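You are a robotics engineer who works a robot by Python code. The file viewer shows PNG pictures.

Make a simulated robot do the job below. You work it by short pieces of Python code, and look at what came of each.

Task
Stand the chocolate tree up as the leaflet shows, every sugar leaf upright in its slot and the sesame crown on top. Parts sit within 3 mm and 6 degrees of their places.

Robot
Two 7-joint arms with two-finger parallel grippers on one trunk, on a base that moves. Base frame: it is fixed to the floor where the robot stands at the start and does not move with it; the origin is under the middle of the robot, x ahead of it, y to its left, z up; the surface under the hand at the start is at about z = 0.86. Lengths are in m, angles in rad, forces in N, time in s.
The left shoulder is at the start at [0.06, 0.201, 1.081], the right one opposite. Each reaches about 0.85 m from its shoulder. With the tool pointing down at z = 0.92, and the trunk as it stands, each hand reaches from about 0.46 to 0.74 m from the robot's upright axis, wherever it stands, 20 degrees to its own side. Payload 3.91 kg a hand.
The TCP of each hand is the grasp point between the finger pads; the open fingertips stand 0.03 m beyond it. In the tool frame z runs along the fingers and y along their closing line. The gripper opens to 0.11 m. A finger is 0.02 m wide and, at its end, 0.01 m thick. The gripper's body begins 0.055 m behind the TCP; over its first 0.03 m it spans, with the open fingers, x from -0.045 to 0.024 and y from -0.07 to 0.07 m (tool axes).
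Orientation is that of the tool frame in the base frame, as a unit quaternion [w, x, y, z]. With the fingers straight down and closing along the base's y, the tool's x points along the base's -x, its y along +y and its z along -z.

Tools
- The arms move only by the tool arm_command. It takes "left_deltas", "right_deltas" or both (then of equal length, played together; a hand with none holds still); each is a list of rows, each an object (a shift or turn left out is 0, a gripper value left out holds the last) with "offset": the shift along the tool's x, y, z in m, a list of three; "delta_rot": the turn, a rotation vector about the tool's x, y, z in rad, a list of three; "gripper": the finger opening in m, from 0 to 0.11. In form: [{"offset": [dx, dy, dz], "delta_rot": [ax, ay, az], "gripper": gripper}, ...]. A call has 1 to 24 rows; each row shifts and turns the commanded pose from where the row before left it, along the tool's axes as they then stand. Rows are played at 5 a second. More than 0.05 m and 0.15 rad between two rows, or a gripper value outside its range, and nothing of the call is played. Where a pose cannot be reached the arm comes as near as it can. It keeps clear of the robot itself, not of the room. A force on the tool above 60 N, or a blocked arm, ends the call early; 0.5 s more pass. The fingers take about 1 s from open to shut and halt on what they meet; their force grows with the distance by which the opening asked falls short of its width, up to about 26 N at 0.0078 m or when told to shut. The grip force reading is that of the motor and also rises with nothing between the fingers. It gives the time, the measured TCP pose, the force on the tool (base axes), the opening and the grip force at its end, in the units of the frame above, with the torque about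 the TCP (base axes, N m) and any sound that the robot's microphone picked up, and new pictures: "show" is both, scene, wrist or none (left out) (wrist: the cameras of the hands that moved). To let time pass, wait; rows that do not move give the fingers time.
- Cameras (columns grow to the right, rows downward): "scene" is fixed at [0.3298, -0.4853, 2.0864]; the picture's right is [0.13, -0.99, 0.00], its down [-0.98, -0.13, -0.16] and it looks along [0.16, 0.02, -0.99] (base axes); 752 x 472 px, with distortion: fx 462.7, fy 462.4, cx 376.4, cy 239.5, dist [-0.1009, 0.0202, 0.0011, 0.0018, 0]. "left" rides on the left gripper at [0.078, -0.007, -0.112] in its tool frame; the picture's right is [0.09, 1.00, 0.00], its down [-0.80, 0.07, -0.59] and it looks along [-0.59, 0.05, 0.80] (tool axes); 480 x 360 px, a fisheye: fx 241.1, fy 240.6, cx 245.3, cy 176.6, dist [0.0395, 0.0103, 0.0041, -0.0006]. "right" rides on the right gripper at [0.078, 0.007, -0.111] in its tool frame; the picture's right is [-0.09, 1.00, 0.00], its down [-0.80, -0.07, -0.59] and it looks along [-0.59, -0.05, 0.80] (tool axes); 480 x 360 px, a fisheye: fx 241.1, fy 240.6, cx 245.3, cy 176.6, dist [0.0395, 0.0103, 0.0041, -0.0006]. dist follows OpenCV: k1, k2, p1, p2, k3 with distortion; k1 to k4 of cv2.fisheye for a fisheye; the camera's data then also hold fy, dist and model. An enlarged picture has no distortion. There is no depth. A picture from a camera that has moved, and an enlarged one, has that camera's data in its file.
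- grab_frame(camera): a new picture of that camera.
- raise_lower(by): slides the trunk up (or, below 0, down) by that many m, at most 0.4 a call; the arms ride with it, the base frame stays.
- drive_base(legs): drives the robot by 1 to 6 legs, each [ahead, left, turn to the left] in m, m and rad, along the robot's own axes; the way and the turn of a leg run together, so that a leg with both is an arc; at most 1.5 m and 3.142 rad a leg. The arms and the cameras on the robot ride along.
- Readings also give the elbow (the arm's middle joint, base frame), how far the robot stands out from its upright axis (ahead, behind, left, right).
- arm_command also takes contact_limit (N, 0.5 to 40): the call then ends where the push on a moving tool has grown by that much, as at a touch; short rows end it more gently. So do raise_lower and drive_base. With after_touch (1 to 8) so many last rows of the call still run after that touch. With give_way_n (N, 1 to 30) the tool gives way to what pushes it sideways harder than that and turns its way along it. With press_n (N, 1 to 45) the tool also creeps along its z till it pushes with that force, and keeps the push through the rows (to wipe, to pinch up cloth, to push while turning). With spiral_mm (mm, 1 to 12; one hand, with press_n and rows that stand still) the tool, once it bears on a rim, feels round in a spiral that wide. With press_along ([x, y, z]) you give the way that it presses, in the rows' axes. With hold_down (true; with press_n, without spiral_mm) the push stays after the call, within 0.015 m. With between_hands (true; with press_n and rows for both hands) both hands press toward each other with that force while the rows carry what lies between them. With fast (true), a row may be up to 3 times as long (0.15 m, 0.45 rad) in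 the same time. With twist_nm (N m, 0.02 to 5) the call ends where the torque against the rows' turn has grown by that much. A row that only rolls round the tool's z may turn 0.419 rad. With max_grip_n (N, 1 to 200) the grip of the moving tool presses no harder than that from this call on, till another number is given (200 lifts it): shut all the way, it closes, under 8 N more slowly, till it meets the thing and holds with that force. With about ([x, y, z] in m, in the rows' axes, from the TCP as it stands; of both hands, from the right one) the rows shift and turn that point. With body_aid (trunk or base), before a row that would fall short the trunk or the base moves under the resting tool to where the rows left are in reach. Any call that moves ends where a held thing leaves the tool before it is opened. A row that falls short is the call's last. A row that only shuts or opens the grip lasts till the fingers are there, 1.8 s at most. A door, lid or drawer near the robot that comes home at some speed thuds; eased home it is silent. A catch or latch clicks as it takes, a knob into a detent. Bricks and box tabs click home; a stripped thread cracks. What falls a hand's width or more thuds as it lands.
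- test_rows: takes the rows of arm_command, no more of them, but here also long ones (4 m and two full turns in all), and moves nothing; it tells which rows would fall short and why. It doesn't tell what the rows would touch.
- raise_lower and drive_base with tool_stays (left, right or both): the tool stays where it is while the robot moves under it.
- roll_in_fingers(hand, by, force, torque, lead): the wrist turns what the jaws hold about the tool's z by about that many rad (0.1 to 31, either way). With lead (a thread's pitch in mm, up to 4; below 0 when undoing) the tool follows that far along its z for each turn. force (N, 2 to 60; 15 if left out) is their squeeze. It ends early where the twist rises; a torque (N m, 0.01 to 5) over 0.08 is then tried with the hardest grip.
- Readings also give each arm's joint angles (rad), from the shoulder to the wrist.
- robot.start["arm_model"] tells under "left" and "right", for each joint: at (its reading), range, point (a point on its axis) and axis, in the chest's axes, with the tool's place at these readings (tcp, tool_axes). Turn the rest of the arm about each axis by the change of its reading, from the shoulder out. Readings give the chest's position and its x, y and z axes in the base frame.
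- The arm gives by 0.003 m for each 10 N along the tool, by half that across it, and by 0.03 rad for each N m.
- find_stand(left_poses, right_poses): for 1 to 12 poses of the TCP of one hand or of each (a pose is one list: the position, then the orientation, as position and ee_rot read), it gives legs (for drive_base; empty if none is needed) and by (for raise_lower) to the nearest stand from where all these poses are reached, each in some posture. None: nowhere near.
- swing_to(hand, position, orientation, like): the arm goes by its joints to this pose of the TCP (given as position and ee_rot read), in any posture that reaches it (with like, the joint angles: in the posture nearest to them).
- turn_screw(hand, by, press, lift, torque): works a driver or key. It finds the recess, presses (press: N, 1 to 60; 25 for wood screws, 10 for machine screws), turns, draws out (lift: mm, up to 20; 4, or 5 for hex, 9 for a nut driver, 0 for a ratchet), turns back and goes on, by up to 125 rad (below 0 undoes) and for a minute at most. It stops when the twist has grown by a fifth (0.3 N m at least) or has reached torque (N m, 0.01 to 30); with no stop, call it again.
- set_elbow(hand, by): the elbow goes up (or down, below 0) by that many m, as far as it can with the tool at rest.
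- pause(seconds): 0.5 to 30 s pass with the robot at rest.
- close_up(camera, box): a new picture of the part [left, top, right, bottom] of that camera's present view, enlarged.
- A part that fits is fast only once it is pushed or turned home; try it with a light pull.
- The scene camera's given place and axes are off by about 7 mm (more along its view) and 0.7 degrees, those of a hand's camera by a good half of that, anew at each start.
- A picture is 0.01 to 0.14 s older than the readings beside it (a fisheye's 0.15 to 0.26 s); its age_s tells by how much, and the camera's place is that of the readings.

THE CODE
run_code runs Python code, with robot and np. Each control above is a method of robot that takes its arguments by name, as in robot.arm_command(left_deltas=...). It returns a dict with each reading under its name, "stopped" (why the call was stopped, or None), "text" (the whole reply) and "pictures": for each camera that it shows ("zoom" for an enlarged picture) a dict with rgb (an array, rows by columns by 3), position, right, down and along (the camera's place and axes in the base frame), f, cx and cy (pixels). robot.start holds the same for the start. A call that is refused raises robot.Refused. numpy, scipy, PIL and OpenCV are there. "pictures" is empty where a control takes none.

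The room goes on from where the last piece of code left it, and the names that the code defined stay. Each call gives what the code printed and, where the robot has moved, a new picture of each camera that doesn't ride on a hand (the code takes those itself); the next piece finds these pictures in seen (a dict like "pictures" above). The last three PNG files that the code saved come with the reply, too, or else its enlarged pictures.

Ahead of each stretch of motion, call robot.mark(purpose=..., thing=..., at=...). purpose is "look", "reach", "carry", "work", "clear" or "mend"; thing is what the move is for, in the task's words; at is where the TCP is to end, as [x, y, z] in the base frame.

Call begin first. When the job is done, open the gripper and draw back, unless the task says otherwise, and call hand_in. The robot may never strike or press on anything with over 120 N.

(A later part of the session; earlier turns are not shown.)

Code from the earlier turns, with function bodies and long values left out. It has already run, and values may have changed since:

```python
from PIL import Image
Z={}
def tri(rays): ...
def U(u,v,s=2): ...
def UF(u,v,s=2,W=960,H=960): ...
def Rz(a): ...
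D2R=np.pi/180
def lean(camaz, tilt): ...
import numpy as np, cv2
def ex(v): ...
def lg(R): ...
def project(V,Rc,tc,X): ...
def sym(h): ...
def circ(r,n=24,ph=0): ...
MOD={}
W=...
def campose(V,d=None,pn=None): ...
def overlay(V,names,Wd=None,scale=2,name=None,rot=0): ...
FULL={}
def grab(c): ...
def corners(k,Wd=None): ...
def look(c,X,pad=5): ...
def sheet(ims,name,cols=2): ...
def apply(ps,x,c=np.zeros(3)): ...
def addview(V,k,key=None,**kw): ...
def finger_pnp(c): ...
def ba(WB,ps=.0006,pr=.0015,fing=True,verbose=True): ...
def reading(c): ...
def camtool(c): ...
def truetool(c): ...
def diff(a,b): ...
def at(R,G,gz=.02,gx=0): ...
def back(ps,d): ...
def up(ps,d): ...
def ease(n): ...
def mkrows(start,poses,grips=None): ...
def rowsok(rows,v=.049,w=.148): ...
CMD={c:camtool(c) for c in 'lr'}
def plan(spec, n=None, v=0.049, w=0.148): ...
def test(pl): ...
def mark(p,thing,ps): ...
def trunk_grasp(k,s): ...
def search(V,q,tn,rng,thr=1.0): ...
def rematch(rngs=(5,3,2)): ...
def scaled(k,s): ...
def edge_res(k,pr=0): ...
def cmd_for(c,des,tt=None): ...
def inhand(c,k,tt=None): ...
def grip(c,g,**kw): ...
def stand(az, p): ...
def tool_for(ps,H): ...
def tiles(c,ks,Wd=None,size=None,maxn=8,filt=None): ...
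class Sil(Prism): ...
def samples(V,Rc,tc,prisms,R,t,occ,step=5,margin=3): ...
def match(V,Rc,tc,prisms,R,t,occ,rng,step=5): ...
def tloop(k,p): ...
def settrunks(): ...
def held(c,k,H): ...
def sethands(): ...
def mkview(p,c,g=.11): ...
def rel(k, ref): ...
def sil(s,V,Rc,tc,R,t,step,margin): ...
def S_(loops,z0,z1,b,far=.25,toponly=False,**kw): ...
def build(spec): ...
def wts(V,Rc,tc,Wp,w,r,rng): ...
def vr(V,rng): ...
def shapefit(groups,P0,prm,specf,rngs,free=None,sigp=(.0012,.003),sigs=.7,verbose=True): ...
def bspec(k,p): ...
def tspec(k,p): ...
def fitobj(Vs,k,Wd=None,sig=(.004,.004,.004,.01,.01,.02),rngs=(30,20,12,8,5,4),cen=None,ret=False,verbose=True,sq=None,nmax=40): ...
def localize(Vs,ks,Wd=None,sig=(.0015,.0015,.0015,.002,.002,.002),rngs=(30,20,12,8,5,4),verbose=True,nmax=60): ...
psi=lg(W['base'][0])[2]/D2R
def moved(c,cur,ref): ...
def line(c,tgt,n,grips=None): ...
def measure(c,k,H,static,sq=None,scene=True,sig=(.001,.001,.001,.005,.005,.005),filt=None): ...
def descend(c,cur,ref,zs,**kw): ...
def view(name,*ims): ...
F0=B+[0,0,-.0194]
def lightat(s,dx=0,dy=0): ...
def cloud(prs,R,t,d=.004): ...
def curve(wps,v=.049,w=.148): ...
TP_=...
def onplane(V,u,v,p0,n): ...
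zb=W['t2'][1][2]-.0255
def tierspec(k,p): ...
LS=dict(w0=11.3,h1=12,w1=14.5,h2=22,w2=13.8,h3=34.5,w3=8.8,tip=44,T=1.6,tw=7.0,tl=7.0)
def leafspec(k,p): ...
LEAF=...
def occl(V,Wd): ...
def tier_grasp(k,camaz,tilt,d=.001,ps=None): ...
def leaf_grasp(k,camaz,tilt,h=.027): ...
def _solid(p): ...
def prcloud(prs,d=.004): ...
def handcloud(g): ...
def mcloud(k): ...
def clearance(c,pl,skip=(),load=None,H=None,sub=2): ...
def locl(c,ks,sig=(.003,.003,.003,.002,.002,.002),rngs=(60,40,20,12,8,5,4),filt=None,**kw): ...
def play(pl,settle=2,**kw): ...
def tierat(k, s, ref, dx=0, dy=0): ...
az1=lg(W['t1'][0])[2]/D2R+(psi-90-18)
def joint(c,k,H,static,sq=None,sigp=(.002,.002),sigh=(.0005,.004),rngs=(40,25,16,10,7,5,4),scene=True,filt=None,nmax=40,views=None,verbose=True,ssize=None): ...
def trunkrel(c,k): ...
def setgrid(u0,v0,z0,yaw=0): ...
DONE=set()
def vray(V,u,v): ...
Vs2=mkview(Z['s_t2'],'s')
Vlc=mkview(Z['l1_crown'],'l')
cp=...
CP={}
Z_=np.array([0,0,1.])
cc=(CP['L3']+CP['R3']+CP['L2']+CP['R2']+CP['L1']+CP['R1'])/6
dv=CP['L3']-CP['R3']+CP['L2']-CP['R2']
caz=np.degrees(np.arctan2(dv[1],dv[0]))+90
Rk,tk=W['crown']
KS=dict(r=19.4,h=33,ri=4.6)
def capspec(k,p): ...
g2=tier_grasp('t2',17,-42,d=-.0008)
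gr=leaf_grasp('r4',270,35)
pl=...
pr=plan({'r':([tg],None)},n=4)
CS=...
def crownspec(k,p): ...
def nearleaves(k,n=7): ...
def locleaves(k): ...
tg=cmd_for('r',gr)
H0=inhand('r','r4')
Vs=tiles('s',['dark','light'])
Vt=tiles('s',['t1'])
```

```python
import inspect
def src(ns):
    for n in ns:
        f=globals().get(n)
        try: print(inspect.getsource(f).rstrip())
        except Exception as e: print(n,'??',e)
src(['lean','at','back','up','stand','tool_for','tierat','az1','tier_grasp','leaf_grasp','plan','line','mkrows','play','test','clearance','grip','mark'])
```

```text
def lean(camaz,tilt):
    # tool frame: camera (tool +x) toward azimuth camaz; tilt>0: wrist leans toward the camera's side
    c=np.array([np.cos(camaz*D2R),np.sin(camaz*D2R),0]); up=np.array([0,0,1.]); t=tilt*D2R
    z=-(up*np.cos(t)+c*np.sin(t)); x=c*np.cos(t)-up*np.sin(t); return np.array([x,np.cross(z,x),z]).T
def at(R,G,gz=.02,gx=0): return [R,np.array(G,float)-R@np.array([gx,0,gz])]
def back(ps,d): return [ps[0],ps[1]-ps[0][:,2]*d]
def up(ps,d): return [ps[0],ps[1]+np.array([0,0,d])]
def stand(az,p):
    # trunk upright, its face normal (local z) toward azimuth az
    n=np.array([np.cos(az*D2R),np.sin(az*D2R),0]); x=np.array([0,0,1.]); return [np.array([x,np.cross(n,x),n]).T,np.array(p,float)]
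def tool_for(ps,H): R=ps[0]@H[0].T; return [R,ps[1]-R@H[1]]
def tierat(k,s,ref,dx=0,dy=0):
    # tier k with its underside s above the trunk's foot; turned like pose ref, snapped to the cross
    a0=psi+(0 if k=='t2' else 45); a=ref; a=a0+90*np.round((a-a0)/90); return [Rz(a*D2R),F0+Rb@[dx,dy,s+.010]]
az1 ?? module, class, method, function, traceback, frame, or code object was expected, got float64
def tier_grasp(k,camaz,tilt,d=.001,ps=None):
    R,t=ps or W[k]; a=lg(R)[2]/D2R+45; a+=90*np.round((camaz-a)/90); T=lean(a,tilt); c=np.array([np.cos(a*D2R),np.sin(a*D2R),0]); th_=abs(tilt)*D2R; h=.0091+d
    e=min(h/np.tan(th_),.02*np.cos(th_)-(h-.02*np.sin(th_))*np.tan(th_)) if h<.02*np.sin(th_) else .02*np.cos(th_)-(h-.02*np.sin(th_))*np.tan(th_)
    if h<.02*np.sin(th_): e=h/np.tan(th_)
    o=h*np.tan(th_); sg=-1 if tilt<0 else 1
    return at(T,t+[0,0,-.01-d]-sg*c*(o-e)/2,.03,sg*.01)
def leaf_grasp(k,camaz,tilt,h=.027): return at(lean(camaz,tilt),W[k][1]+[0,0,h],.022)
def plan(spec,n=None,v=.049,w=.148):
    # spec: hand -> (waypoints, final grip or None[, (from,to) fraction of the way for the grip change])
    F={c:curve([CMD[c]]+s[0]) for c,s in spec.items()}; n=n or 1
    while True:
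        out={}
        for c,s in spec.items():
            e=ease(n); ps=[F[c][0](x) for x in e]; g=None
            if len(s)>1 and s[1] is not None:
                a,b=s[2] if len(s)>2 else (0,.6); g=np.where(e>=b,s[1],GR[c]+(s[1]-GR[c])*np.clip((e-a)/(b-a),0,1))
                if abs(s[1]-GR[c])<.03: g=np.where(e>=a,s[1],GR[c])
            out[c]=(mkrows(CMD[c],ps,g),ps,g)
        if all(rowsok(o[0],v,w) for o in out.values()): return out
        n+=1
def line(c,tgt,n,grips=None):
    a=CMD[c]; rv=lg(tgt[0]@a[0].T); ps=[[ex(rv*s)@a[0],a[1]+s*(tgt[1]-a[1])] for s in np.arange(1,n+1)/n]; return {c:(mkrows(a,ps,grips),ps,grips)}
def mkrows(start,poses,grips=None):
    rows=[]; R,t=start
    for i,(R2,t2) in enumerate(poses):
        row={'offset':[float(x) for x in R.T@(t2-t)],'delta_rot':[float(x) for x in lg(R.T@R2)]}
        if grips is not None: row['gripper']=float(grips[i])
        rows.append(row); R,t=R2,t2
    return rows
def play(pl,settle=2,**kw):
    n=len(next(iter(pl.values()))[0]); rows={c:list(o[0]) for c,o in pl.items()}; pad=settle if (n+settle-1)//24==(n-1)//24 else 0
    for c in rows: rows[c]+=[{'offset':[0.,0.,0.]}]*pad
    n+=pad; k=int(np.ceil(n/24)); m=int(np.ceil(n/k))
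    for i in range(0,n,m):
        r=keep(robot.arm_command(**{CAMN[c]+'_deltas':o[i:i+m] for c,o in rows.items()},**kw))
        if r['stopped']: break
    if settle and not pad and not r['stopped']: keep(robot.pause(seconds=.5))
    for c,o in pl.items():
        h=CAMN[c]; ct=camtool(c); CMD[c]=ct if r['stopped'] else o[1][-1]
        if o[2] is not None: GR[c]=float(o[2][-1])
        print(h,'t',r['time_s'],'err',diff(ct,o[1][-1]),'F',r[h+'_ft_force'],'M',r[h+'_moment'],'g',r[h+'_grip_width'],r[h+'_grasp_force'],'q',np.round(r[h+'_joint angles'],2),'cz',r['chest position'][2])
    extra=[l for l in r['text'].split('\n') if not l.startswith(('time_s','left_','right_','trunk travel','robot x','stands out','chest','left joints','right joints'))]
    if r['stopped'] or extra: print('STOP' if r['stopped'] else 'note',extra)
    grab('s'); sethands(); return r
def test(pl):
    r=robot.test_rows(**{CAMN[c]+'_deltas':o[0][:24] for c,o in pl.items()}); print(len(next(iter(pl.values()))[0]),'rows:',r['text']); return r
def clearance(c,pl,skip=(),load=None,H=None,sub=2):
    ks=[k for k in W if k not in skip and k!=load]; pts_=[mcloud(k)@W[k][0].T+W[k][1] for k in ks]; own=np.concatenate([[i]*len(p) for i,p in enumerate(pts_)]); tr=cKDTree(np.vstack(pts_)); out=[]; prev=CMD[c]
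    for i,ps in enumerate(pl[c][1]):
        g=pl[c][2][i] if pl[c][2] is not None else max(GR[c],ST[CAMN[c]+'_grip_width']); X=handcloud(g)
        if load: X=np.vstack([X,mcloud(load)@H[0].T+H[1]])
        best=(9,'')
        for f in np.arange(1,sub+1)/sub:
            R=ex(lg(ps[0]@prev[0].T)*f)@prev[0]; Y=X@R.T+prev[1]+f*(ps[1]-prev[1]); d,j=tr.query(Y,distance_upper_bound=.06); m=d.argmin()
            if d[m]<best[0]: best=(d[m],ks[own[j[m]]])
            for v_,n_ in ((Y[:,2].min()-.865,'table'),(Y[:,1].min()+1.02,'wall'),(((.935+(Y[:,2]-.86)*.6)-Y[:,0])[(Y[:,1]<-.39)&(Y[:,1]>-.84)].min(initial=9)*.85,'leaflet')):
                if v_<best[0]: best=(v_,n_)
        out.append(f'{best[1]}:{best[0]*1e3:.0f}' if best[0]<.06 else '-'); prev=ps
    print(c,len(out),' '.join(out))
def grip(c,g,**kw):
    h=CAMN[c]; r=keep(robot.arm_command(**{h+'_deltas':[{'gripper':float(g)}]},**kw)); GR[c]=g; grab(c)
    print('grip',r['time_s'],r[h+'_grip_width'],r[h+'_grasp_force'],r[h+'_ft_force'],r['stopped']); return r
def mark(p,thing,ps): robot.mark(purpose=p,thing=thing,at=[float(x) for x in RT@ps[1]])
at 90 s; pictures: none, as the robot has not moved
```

```python
grab('s');grab('r');grab('l');sethands()
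Image.fromarray(cv2.resize(FULL['s']['rgb'],None,fx=2,fy=2,interpolation=cv2.INTER_CUBIC)).save('a.png')
Image.fromarray(cv2.resize(FULL['r']['rgb'],None,fx=2,fy=2,interpolation=cv2.INTER_CUBIC)).save('b.png')
print({k:(np.round(v[1],4),np.round(lg(v[0])/D2R,1)) for k,v in W.items()})
print(H0, CMD['r'])
print(FULL['s'].keys())
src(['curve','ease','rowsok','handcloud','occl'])
```

```text
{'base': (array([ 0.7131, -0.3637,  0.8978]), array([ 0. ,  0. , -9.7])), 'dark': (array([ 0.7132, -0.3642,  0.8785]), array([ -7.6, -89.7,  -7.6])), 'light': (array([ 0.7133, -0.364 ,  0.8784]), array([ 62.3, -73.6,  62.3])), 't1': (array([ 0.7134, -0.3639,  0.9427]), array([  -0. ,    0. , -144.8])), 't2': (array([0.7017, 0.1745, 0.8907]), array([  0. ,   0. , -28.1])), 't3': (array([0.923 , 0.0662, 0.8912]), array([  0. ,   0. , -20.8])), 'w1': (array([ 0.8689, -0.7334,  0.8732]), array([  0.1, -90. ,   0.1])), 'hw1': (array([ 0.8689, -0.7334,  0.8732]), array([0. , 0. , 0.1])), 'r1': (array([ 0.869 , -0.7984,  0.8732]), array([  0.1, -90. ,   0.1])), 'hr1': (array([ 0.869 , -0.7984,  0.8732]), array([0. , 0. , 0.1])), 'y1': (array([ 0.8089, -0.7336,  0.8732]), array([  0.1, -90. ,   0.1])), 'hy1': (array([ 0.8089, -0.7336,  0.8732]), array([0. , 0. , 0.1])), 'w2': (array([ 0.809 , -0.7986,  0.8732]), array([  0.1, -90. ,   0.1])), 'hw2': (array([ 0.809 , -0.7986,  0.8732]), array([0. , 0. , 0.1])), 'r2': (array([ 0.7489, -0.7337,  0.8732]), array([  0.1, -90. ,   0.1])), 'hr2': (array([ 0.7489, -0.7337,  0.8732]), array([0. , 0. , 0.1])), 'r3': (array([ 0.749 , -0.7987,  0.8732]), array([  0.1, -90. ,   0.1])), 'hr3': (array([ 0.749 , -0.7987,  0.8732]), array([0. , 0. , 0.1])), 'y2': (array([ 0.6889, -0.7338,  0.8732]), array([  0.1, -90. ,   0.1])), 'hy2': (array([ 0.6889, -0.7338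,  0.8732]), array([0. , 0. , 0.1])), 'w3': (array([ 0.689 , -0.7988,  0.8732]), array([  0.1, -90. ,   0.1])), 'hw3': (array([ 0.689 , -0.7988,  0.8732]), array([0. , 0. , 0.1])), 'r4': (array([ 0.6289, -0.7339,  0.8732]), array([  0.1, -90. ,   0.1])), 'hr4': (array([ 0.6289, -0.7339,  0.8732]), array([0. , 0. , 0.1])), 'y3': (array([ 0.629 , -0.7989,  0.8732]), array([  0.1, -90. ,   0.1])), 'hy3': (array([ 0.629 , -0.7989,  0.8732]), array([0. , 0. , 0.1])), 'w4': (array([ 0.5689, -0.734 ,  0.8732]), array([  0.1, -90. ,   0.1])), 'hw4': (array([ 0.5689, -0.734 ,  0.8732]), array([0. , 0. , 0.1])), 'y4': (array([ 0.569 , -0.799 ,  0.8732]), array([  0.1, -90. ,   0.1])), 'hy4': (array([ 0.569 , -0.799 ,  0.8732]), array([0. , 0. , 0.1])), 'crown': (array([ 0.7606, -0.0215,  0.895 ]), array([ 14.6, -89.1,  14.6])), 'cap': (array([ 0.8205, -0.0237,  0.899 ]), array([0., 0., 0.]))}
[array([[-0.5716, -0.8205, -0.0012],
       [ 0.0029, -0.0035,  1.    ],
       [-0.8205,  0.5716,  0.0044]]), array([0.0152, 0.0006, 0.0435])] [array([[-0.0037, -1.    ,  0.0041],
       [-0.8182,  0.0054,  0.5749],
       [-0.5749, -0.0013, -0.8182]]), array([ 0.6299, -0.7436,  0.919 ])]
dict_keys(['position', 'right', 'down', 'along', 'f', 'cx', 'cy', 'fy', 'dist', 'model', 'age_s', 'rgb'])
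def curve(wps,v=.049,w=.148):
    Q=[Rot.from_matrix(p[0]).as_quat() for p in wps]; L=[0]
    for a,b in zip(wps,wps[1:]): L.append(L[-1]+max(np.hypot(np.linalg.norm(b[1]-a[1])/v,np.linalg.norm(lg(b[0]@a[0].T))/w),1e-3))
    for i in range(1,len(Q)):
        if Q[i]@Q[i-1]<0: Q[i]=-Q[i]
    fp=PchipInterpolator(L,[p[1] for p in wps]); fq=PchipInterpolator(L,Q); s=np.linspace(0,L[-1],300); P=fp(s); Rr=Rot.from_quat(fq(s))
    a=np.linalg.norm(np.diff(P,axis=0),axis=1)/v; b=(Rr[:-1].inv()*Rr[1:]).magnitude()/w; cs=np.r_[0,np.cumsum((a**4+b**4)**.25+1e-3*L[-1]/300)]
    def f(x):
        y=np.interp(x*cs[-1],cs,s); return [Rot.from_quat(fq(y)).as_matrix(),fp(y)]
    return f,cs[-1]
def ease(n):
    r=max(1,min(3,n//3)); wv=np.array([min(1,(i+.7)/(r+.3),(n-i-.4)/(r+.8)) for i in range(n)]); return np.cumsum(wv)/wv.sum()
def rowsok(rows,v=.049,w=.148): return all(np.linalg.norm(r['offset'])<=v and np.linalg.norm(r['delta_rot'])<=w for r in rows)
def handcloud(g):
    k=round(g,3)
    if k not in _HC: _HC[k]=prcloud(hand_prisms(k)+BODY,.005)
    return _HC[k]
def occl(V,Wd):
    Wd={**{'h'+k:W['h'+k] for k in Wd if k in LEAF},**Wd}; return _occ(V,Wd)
at 90 s; pictures: a.png, b.png
```

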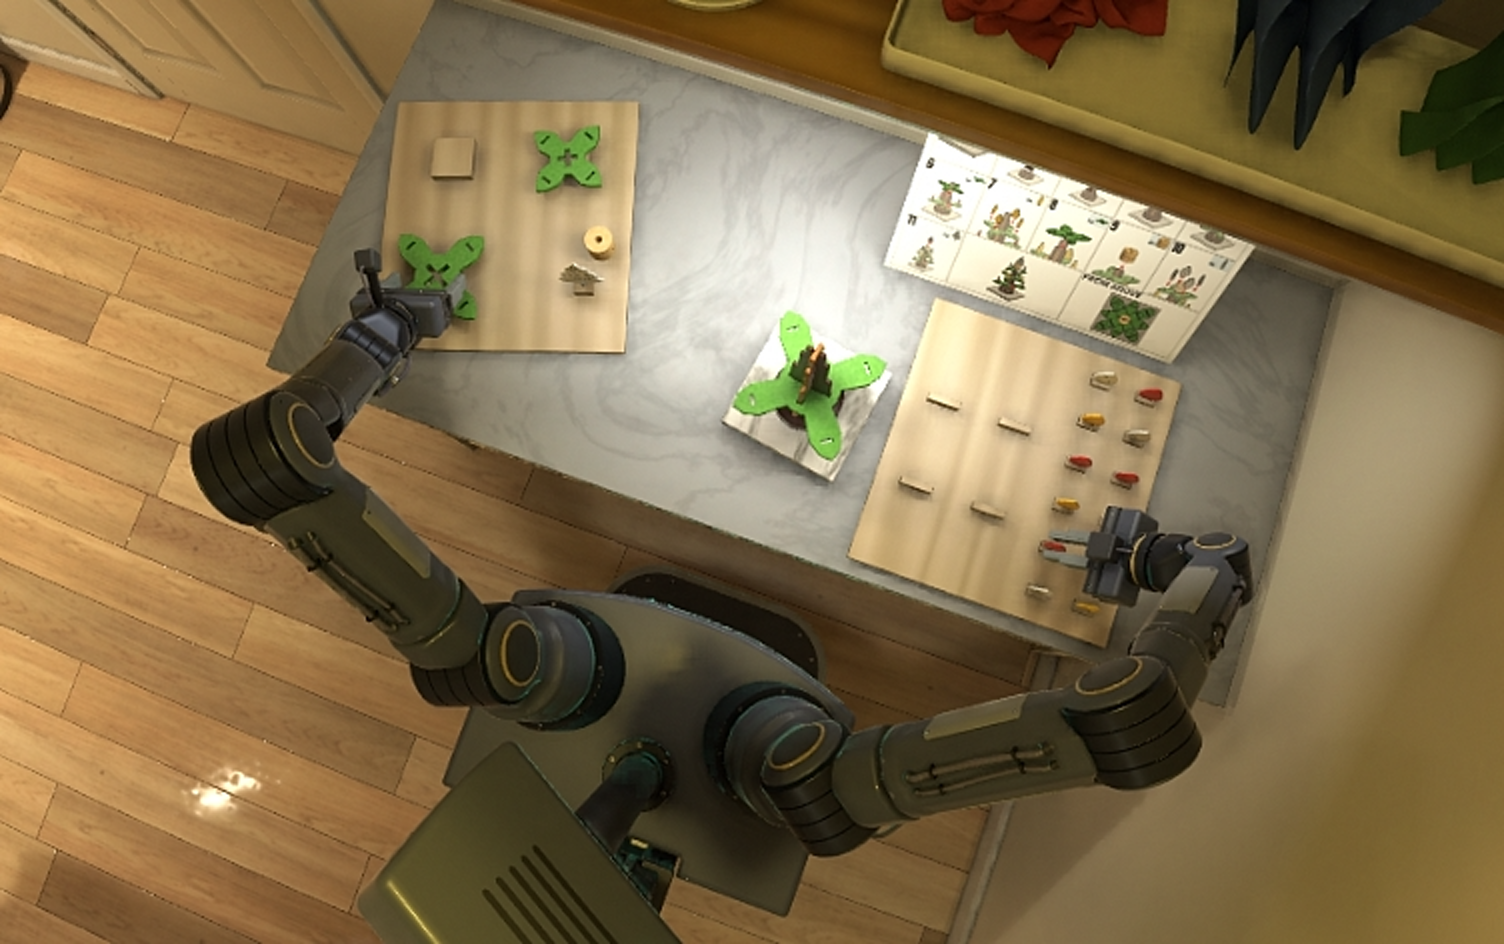

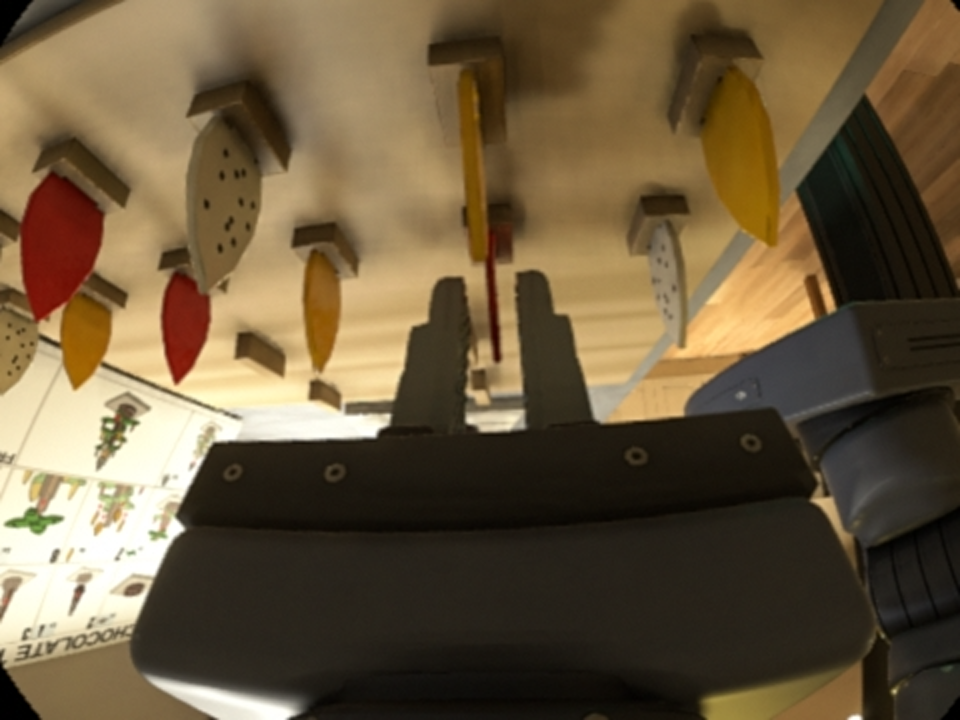

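```python
mark('reach','red sugar leaf',CMD['r'])
r=grip('r',0,max_grip_n=16)
print(r['text'])
grab('r');sethands()
V=look('r',corners('r4'),pad=20); Vs=look('s',corners('r4'),pad=20)
view('a',overlay(V,['r4'],scale=1),overlay(Vs,['r4'],scale=1))
```

```text
grip 92.1 0.0024 15.8 [-1.5, 0.2, 0.1] None
time_s: 92.1
left_position: [0.686, 0.0149, 0.9381]
left_ee_rot: [-0.015, 0.932, 0.035, 0.361]
left_ft_force: [0.5, -0.4, -0.5]
left_mean force: [0.01, 0.21, 0.01]
left_moment: [0.01, 0.0, 0.01]
left_grip_width: 0.0803
left_grasp_force: 0.1
left_joint angles: [0.387, 0.414, -0.41, 1.96, 2.018, 0.258, 0.698]
left_elbow: [0.393, -0.0602, 1.3545]
right_position: [0.4534, -0.8621, 0.9182]
right_ee_rot: [0.234, -0.595, 0.745, 0.189]
right_ft_force: [-1.5, 0.2, 0.1]
right_mean force: [-0.48, 0.03, 0.45]
right_moment: [-0.01, 0.05, -0.02]
right_grip_width: 0.0024
right_grasp_force: 15.8
right_joint angles: [0.599, 0.644, -0.171, 1.445, 0.309, 1.257, -2.442]
right_elbow: [0.2639, -0.8057, 1.2966]
right joints allow a turn about the tool's z of: [5.934, -1.571]
trunk travel left (down, up): [-0.525, 0.065]
robot x, y, heading: [0.1323, -0.3647, -0.223]
stands out: [0.497, 0.287, 0.548, 0.597]
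chest position: [0.1358, -0.3652, 1.0817]
chest axes: [[0.9754, -0.2204, -0.0016], [0.2204, 0.9754, 0.0002], [0.0016, -0.0006, 1.0]]
at 92 s; pictures: scene, a.png
```

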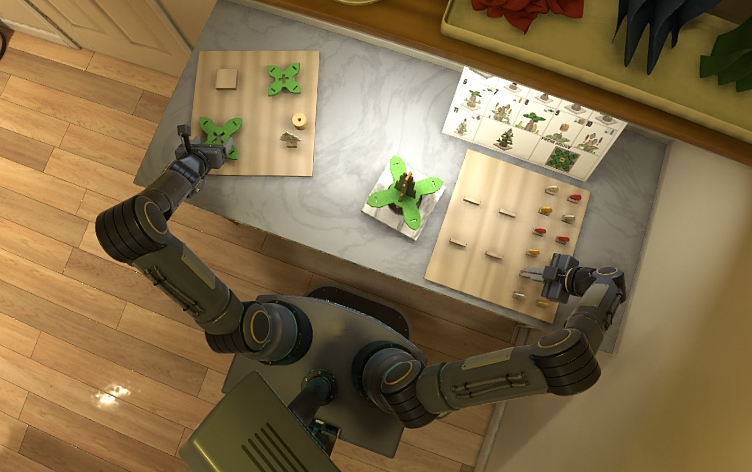

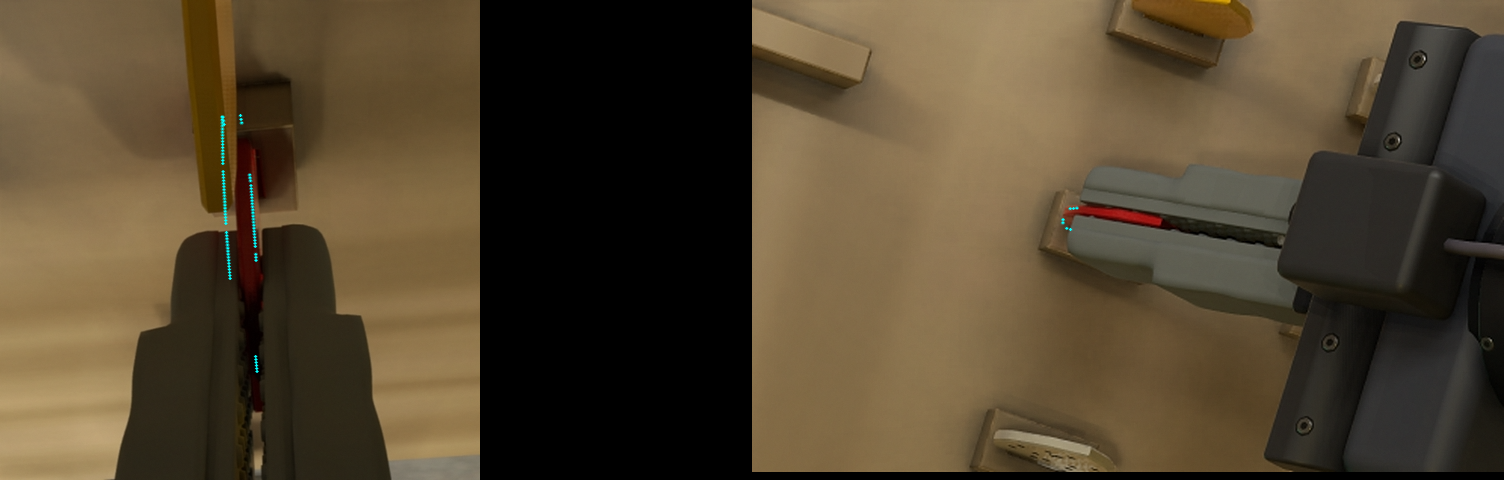

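```python
def slotpose(k,phi,dz=0,naz=None):
    # leaf pose in tier k's slot nearest to azimuth phi, shoulder dz above the tier's top
    R,t=W[k]; a0=lg(R)[2]/D2R; j=int(np.round((phi-a0)/90)); Rj=R@Rz(j*np.pi/2); n=Rj[:,0]; x=R[:,2]
    if naz is not None and n@[np.cos(naz*D2R),np.sin(naz*D2R),0]<0: n_=-n
    else: n_=n
    return [np.array([x,np.cross(n_,x),n_]).T,t+n*TP_[k]['r']/1e3+x*dz]
H=[H0[0].copy(),H0[1].copy()]; H[1][1]=0.0
print(W['r4'][0].round(3))
tgt=slotpose('t1',305,.02,naz=180+(215-270)); T=tool_for(tgt,H); print(T, lean(215,35))
mark('carry','red sugar leaf',tool_for(slotpose('t1',305,0,naz=125),H))
ps=[up(CMD['r'],d) for d in (.004,.012,.024,.034)]
r=play({'r':(mkrows(CMD['r'],ps),ps,None)})
DONE.add('r4'); held('r','r4',H); sethands()
V=look('r',corners('r4'),pad=20); Vs=look('s',corners('r4'),pad=10)
view('a',overlay(V,['r4'],scale=1),overlay(Vs,['r4'],scale=1))
```

```text
[[ 0.    -0.002 -1.   ]
 [ 0.     1.    -0.002]
 [ 1.     0.     0.   ]]
[array([[-0.6697, -0.5798,  0.4641],
       [-0.4742,  0.8148,  0.3336],
       [-0.5715,  0.0033, -0.8206]]), array([ 0.7474, -0.4335,  1.0069])] [[-0.671  -0.5736  0.4698]
 [-0.4698  0.8192  0.329 ]
 [-0.5736 -0.     -0.8192]]
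right t 93.5 err [-2.05  0.86  0.96 -0.03 -0.04  0.23] F [0.5, 0.3, -0.3] M [-0.03, -0.04, -0.01] g 0.0024 15.4 q [ 0.58  0.58 -0.17  1.44  0.3   1.32 -2.4 ] cz 1.0817
at 93 s; pictures: scene, a.png
```

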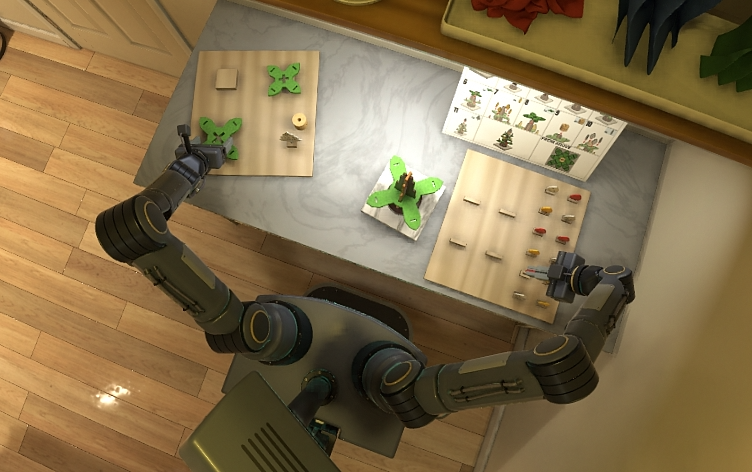

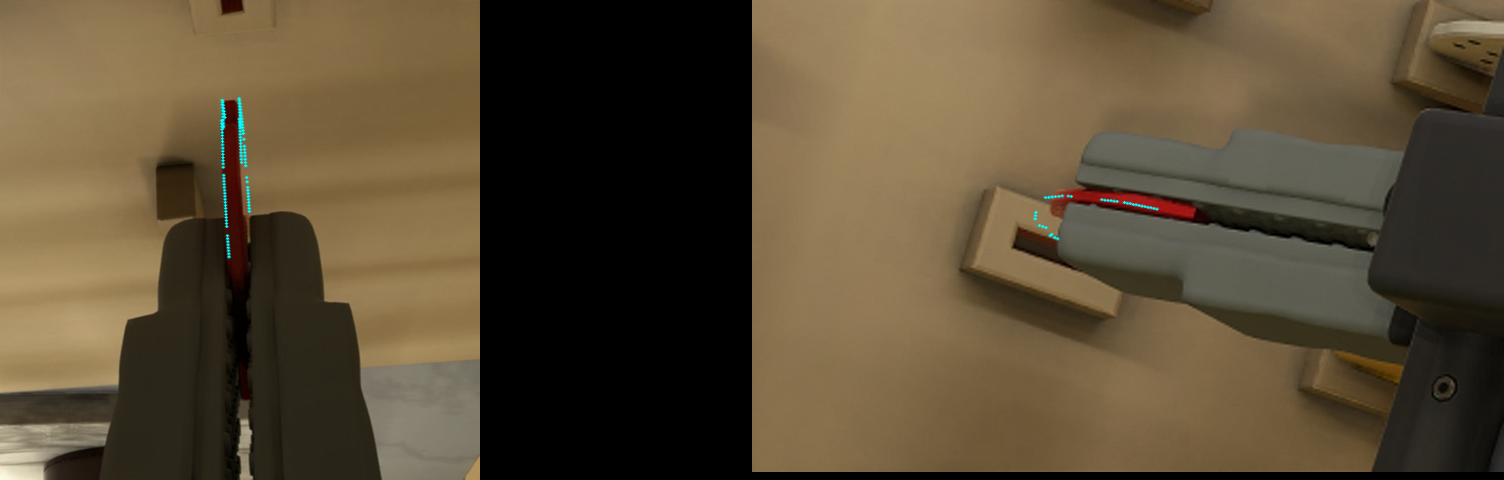

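```python
R,t=W['r4']
X=np.array([t+R@[a,b,0] for a in(-.012,.012) for b in (-.015,.015)])
V=look('r',X,pad=6)
Rh,th=W['hr4']; Xh=np.array([th+[a,b,0] for a in(-.008,.008) for b in (-.018,.018)])
V2=look('r',Xh,pad=4); V3=look('s',Xh,pad=4)
view('a',cv2.resize(V['rgb'],None,fx=2,fy=2,interpolation=cv2.INTER_CUBIC),overlay(V,['r4'],scale=2))
view('b',overlay(V2,['hr4'],scale=2),overlay(V3,['hr4'],scale=1))
print(V['rgb'].shape, V.keys())
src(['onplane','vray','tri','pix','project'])
```

```text
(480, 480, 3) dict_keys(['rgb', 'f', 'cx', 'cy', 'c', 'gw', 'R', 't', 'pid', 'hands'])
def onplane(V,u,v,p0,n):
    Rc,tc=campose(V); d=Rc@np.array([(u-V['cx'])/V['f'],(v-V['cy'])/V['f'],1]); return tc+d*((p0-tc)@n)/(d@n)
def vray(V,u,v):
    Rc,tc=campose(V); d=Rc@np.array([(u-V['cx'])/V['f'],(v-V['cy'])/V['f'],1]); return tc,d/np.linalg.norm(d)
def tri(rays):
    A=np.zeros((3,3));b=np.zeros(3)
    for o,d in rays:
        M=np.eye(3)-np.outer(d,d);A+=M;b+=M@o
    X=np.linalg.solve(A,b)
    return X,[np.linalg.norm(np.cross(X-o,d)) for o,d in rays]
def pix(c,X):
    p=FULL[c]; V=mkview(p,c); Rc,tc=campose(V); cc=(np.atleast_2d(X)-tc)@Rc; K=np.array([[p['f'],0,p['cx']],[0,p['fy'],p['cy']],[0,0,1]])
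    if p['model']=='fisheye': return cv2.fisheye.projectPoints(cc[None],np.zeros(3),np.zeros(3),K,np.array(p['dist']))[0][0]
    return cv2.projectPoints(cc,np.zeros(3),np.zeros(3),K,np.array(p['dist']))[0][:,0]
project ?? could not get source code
at 93 s; pictures: a.png, b.png
```

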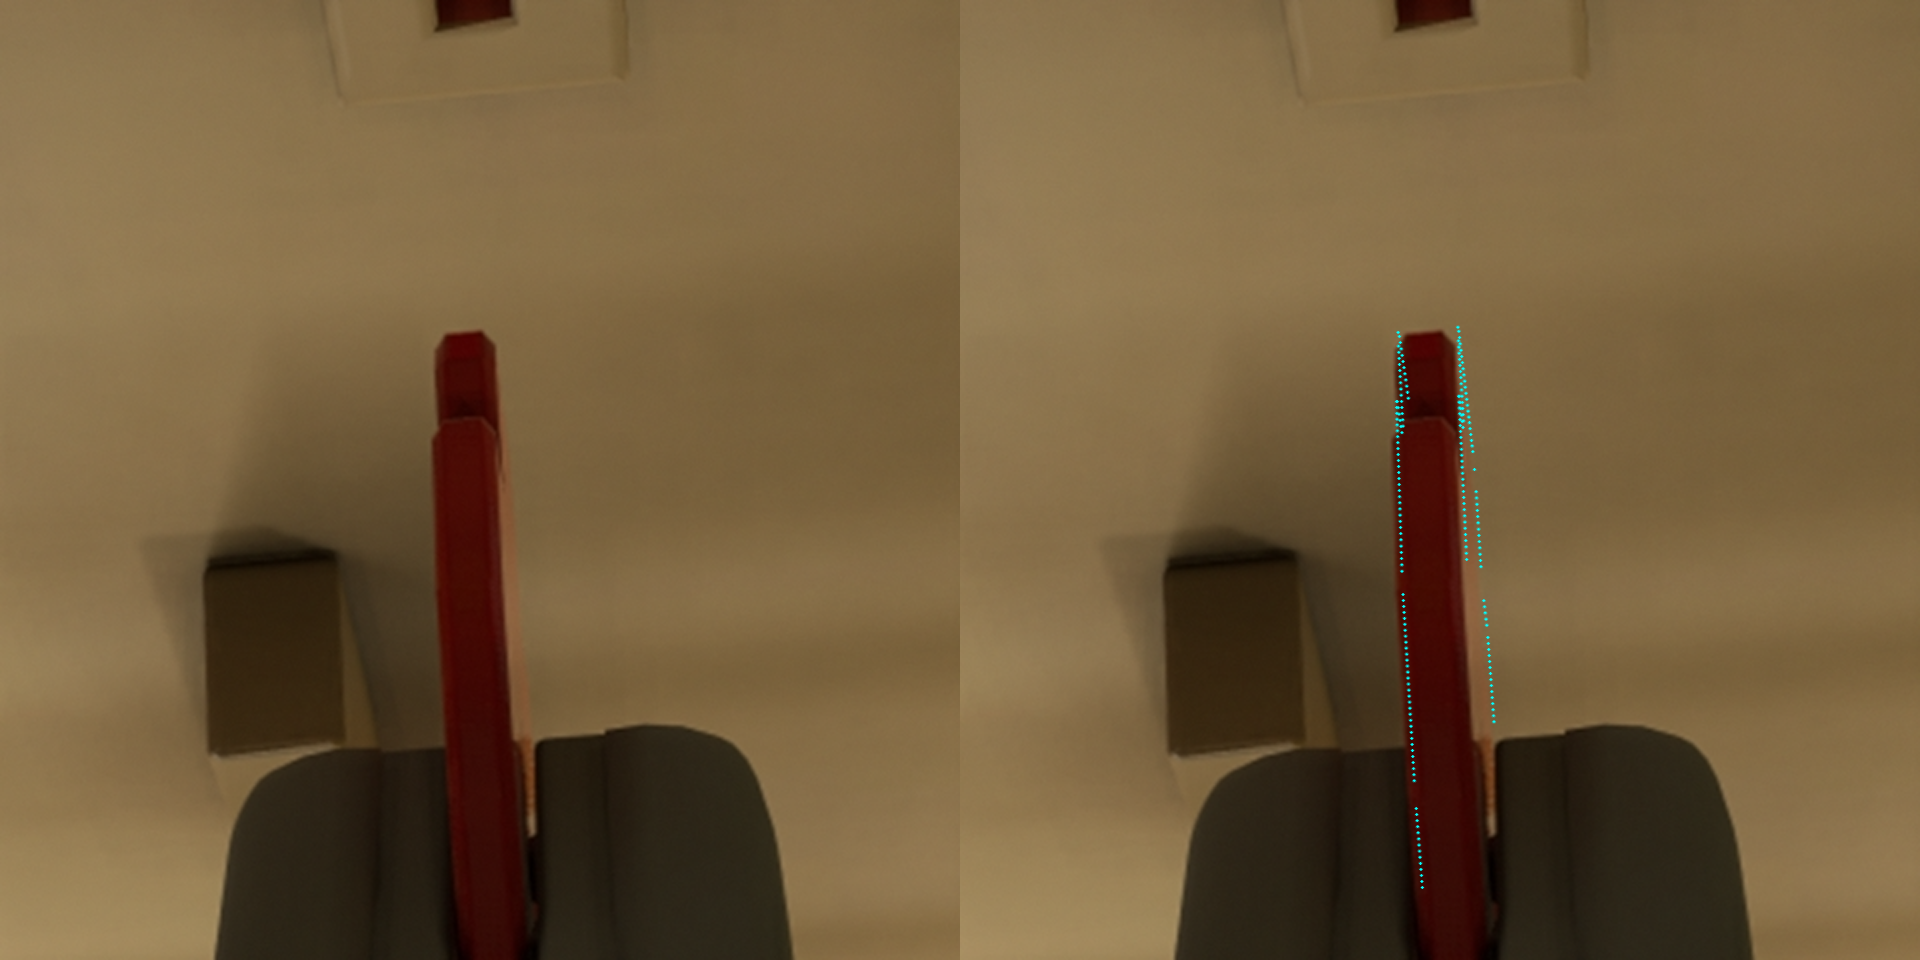

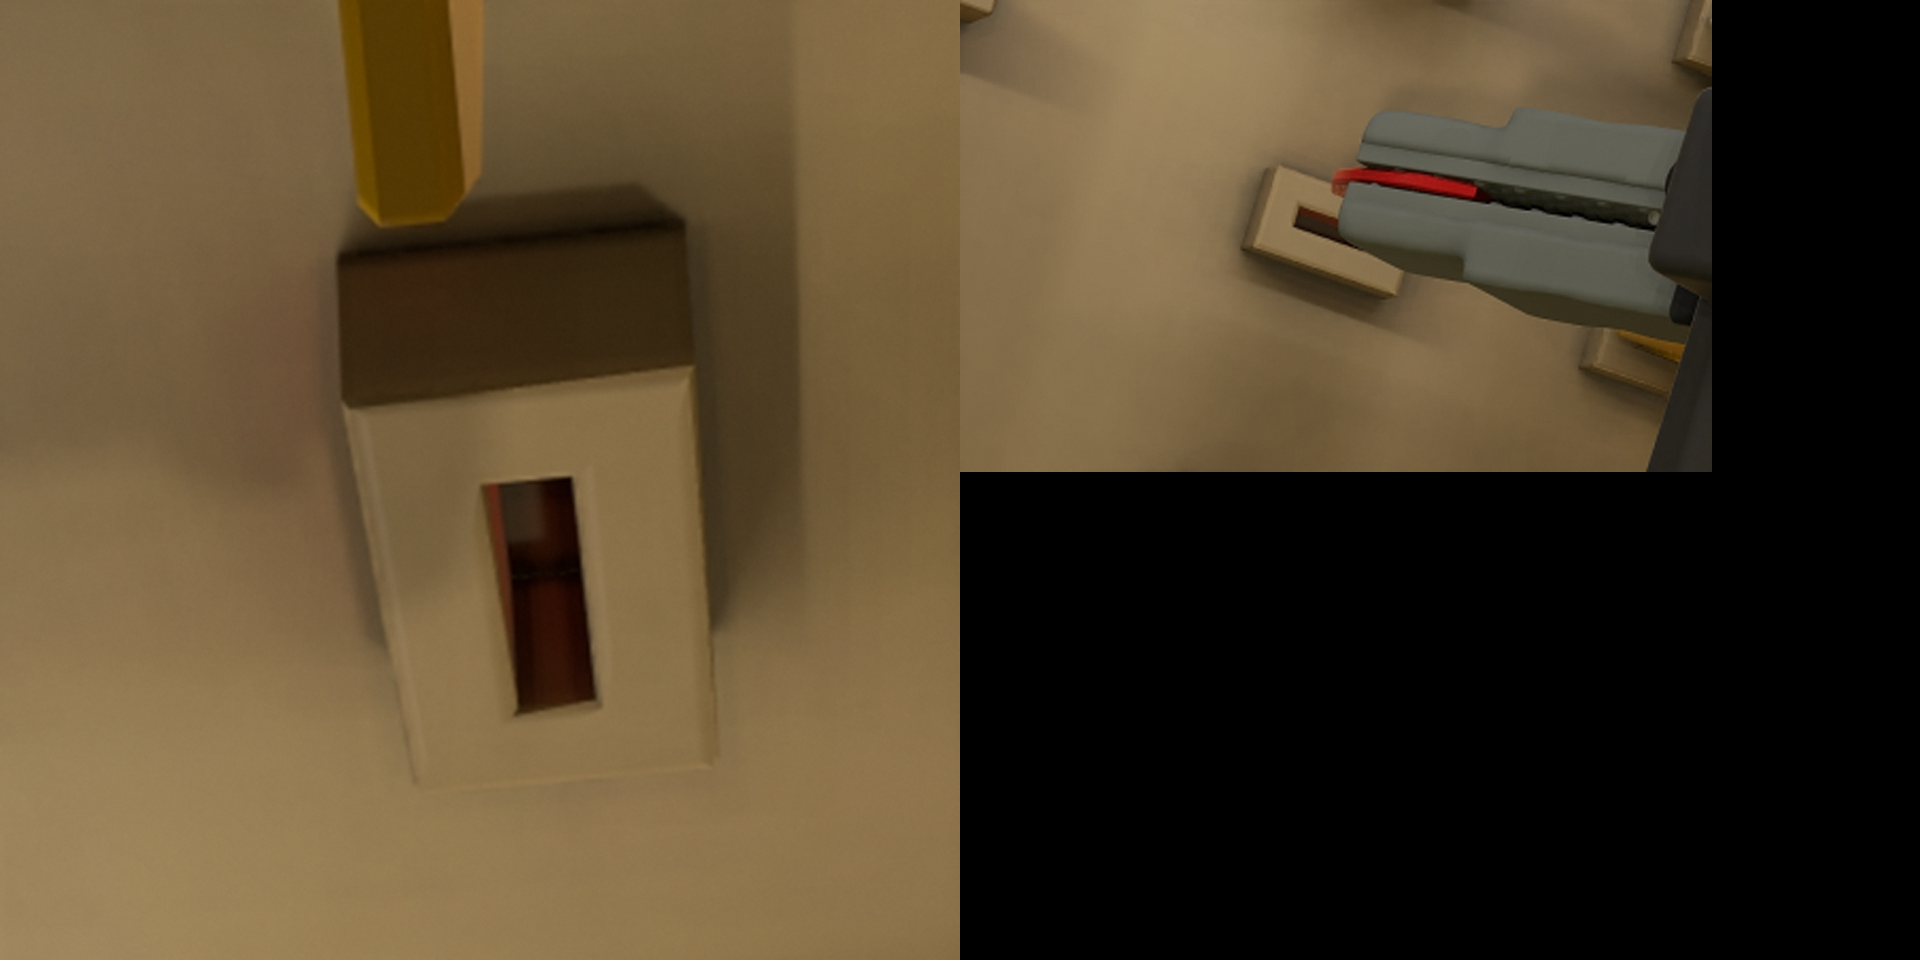

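```python
q=project(V,*campose(V),np.array([t+R@[a,b,0] for a,b in [(0,-LS['w0']/1e3),(-.007,-.006),(-.0058,-.007),(0,-.007),(LS['h1']/1e3,-LS['w1']/1e3)]]))
print(q*2)
ref=slotpose('t1',305,0,naz=125)
hov=tool_for(up(ref,.013),H)
def mid(a,b,f,dz=0,d=(0,0,0)): return [ex(lg(b[0]@a[0].T)*f)@a[0],a[1]+f*(b[1]-a[1])+[0,0,dz]+np.array(d)]
c0=CMD['r']
pl=plan({'r':([mid(c0,hov,.12,.04,(-.01,0,0)),mid(c0,hov,.8,.035),up(hov,.012),hov],None)})
test(pl); clearance('r',pl,load='r4',H=H)
```

```text
[[465.4129 379.2131]
 [466.3422 314.6712]
 [465.9998 323.8896]
 [472.322  430.4041]
 [473.0566 571.6133]]
11 rows: every row is in reach
r 11 hr4:33 hr4:49 - - - - - t1:37 t1:26 t1:15 t1:6
at 93 s; pictures: scene
```

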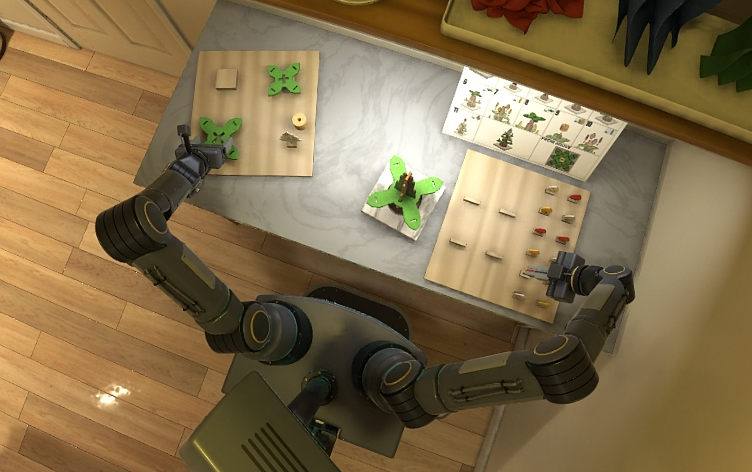

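```python
grab('r'); Vt=locleaves('y2')
ims=[]
for k in ['w3','y4','y2','w4','r2','r3']:
    R,t=W[k]; X=np.array([t+R@[a,b,0] for a in(-.008,.012) for b in (-.018,.018)])
    try:
        Vk=look('r',X,pad=3); ims.append(overlay(Vk,[k],scale=1.3,rot=2))
    except Exception as e: print(k,e)
sheet(ims,'a',3)
```

```text
loc r n 752 med 0.39 pn [ 1.88 -1.22 -1.34 -1.62  0.41 -1.08] sd [0.12 0.17 0.21 1.52 1.12 0.41]
at 93 s; pictures: a.png
```

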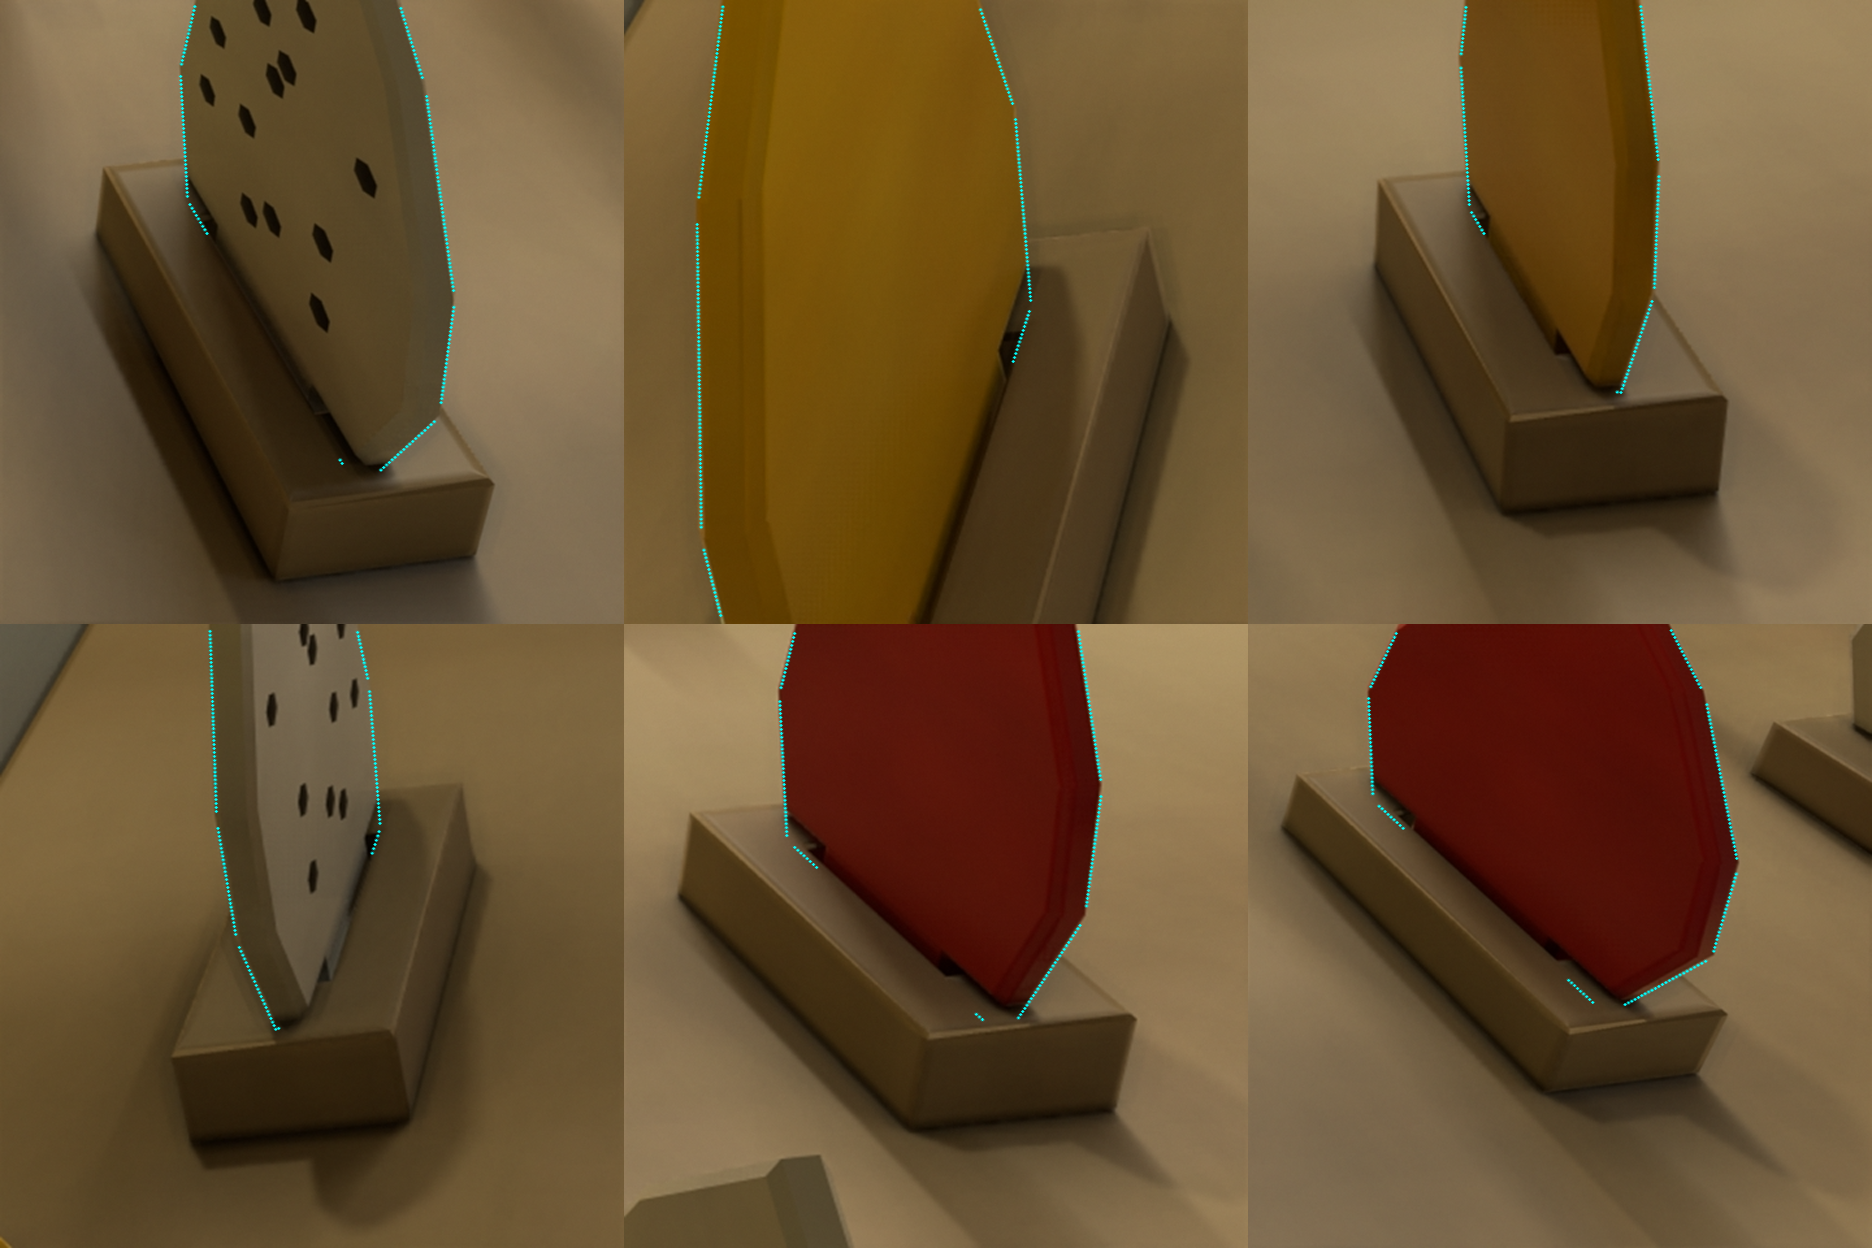

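```python
def leafspec(k,p): return [dict(loops=[sym([(-p['tl'],p['tb']),(p['tk'],p['tw']),(p['hs'],p['tw']),(p['hs'],p['w0']),(p['h1'],p['w1']),(p['h2'],p['w2']),(p['h3'],p['w3']),(p['tip'],0)])],z0=-p['T'],z1=p['T'],b=.45)]
LS.update(hs=2.0,w0=11.8,tl=8.0,tb=4.0,tk=-5.5,tw=7.0)
for k in LEAF: MOD[k]=build(leafspec(k,LS))
ks=['w3','y4','y2','w4','r2','r3']; G={}
for k in ks:
    R,t=W[k]; X=np.array([t+R@[a,b,0] for a in(-.003,.018) for b in (-.016,.016)])
    G[('a',k)]=[look('r',X,pad=3)]+tiles('r',[k],maxn=2)
res=shapefit(G,{key:W[key[1]] for key in G},LS,leafspec,(6,5,4,3),free=['hs','w0','tw','h1','w1'],sigp=(.0002,.002))
for k in LEAF: MOD[k]=build(leafspec(k,LS))
sheet([overlay(G[('a',k)][0],[k],{**W,k:res[('a',k)]},scale=1.3,rot=2) for k in ks],'a',3)
```

```text
('a', 'w3') 214 med 0.18 [-0.1 -0.  -0.1  0.9  0.4  0.7]
('a', 'y4') 275 med 0.41 [-0.1  0.2 -0.   0.9 -0.2  3.1]
('a', 'y2') 227 med 0.23 [-0.   0.1  0.1  0.1  0.2  0.2]
('a', 'w4') 226 med 0.42 [-0.   0.2  0.3 -0.1 -0.4 -1.2]
('a', 'r2') 231 med 0.26 [-0.1 -0.  -0.1 -0.   0.2  0.1]
('a', 'r3') 243 med 0.35 [-0.1 -0.   0.   1.3  1.9  1.1]
{'w0': 11.68, 'h1': 12.48, 'w1': 14.84, 'h2': 22.1, 'w2': 13.94, 'h3': 35.12, 'w3': 8.05, 'tip': 44.15, 'T': 1.42, 'tw': 6.95, 'tl': 8.0, 'hs': 1.9, 'tb': 4.0, 'tk': -5.5}
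at 93 s; pictures: a.png
```

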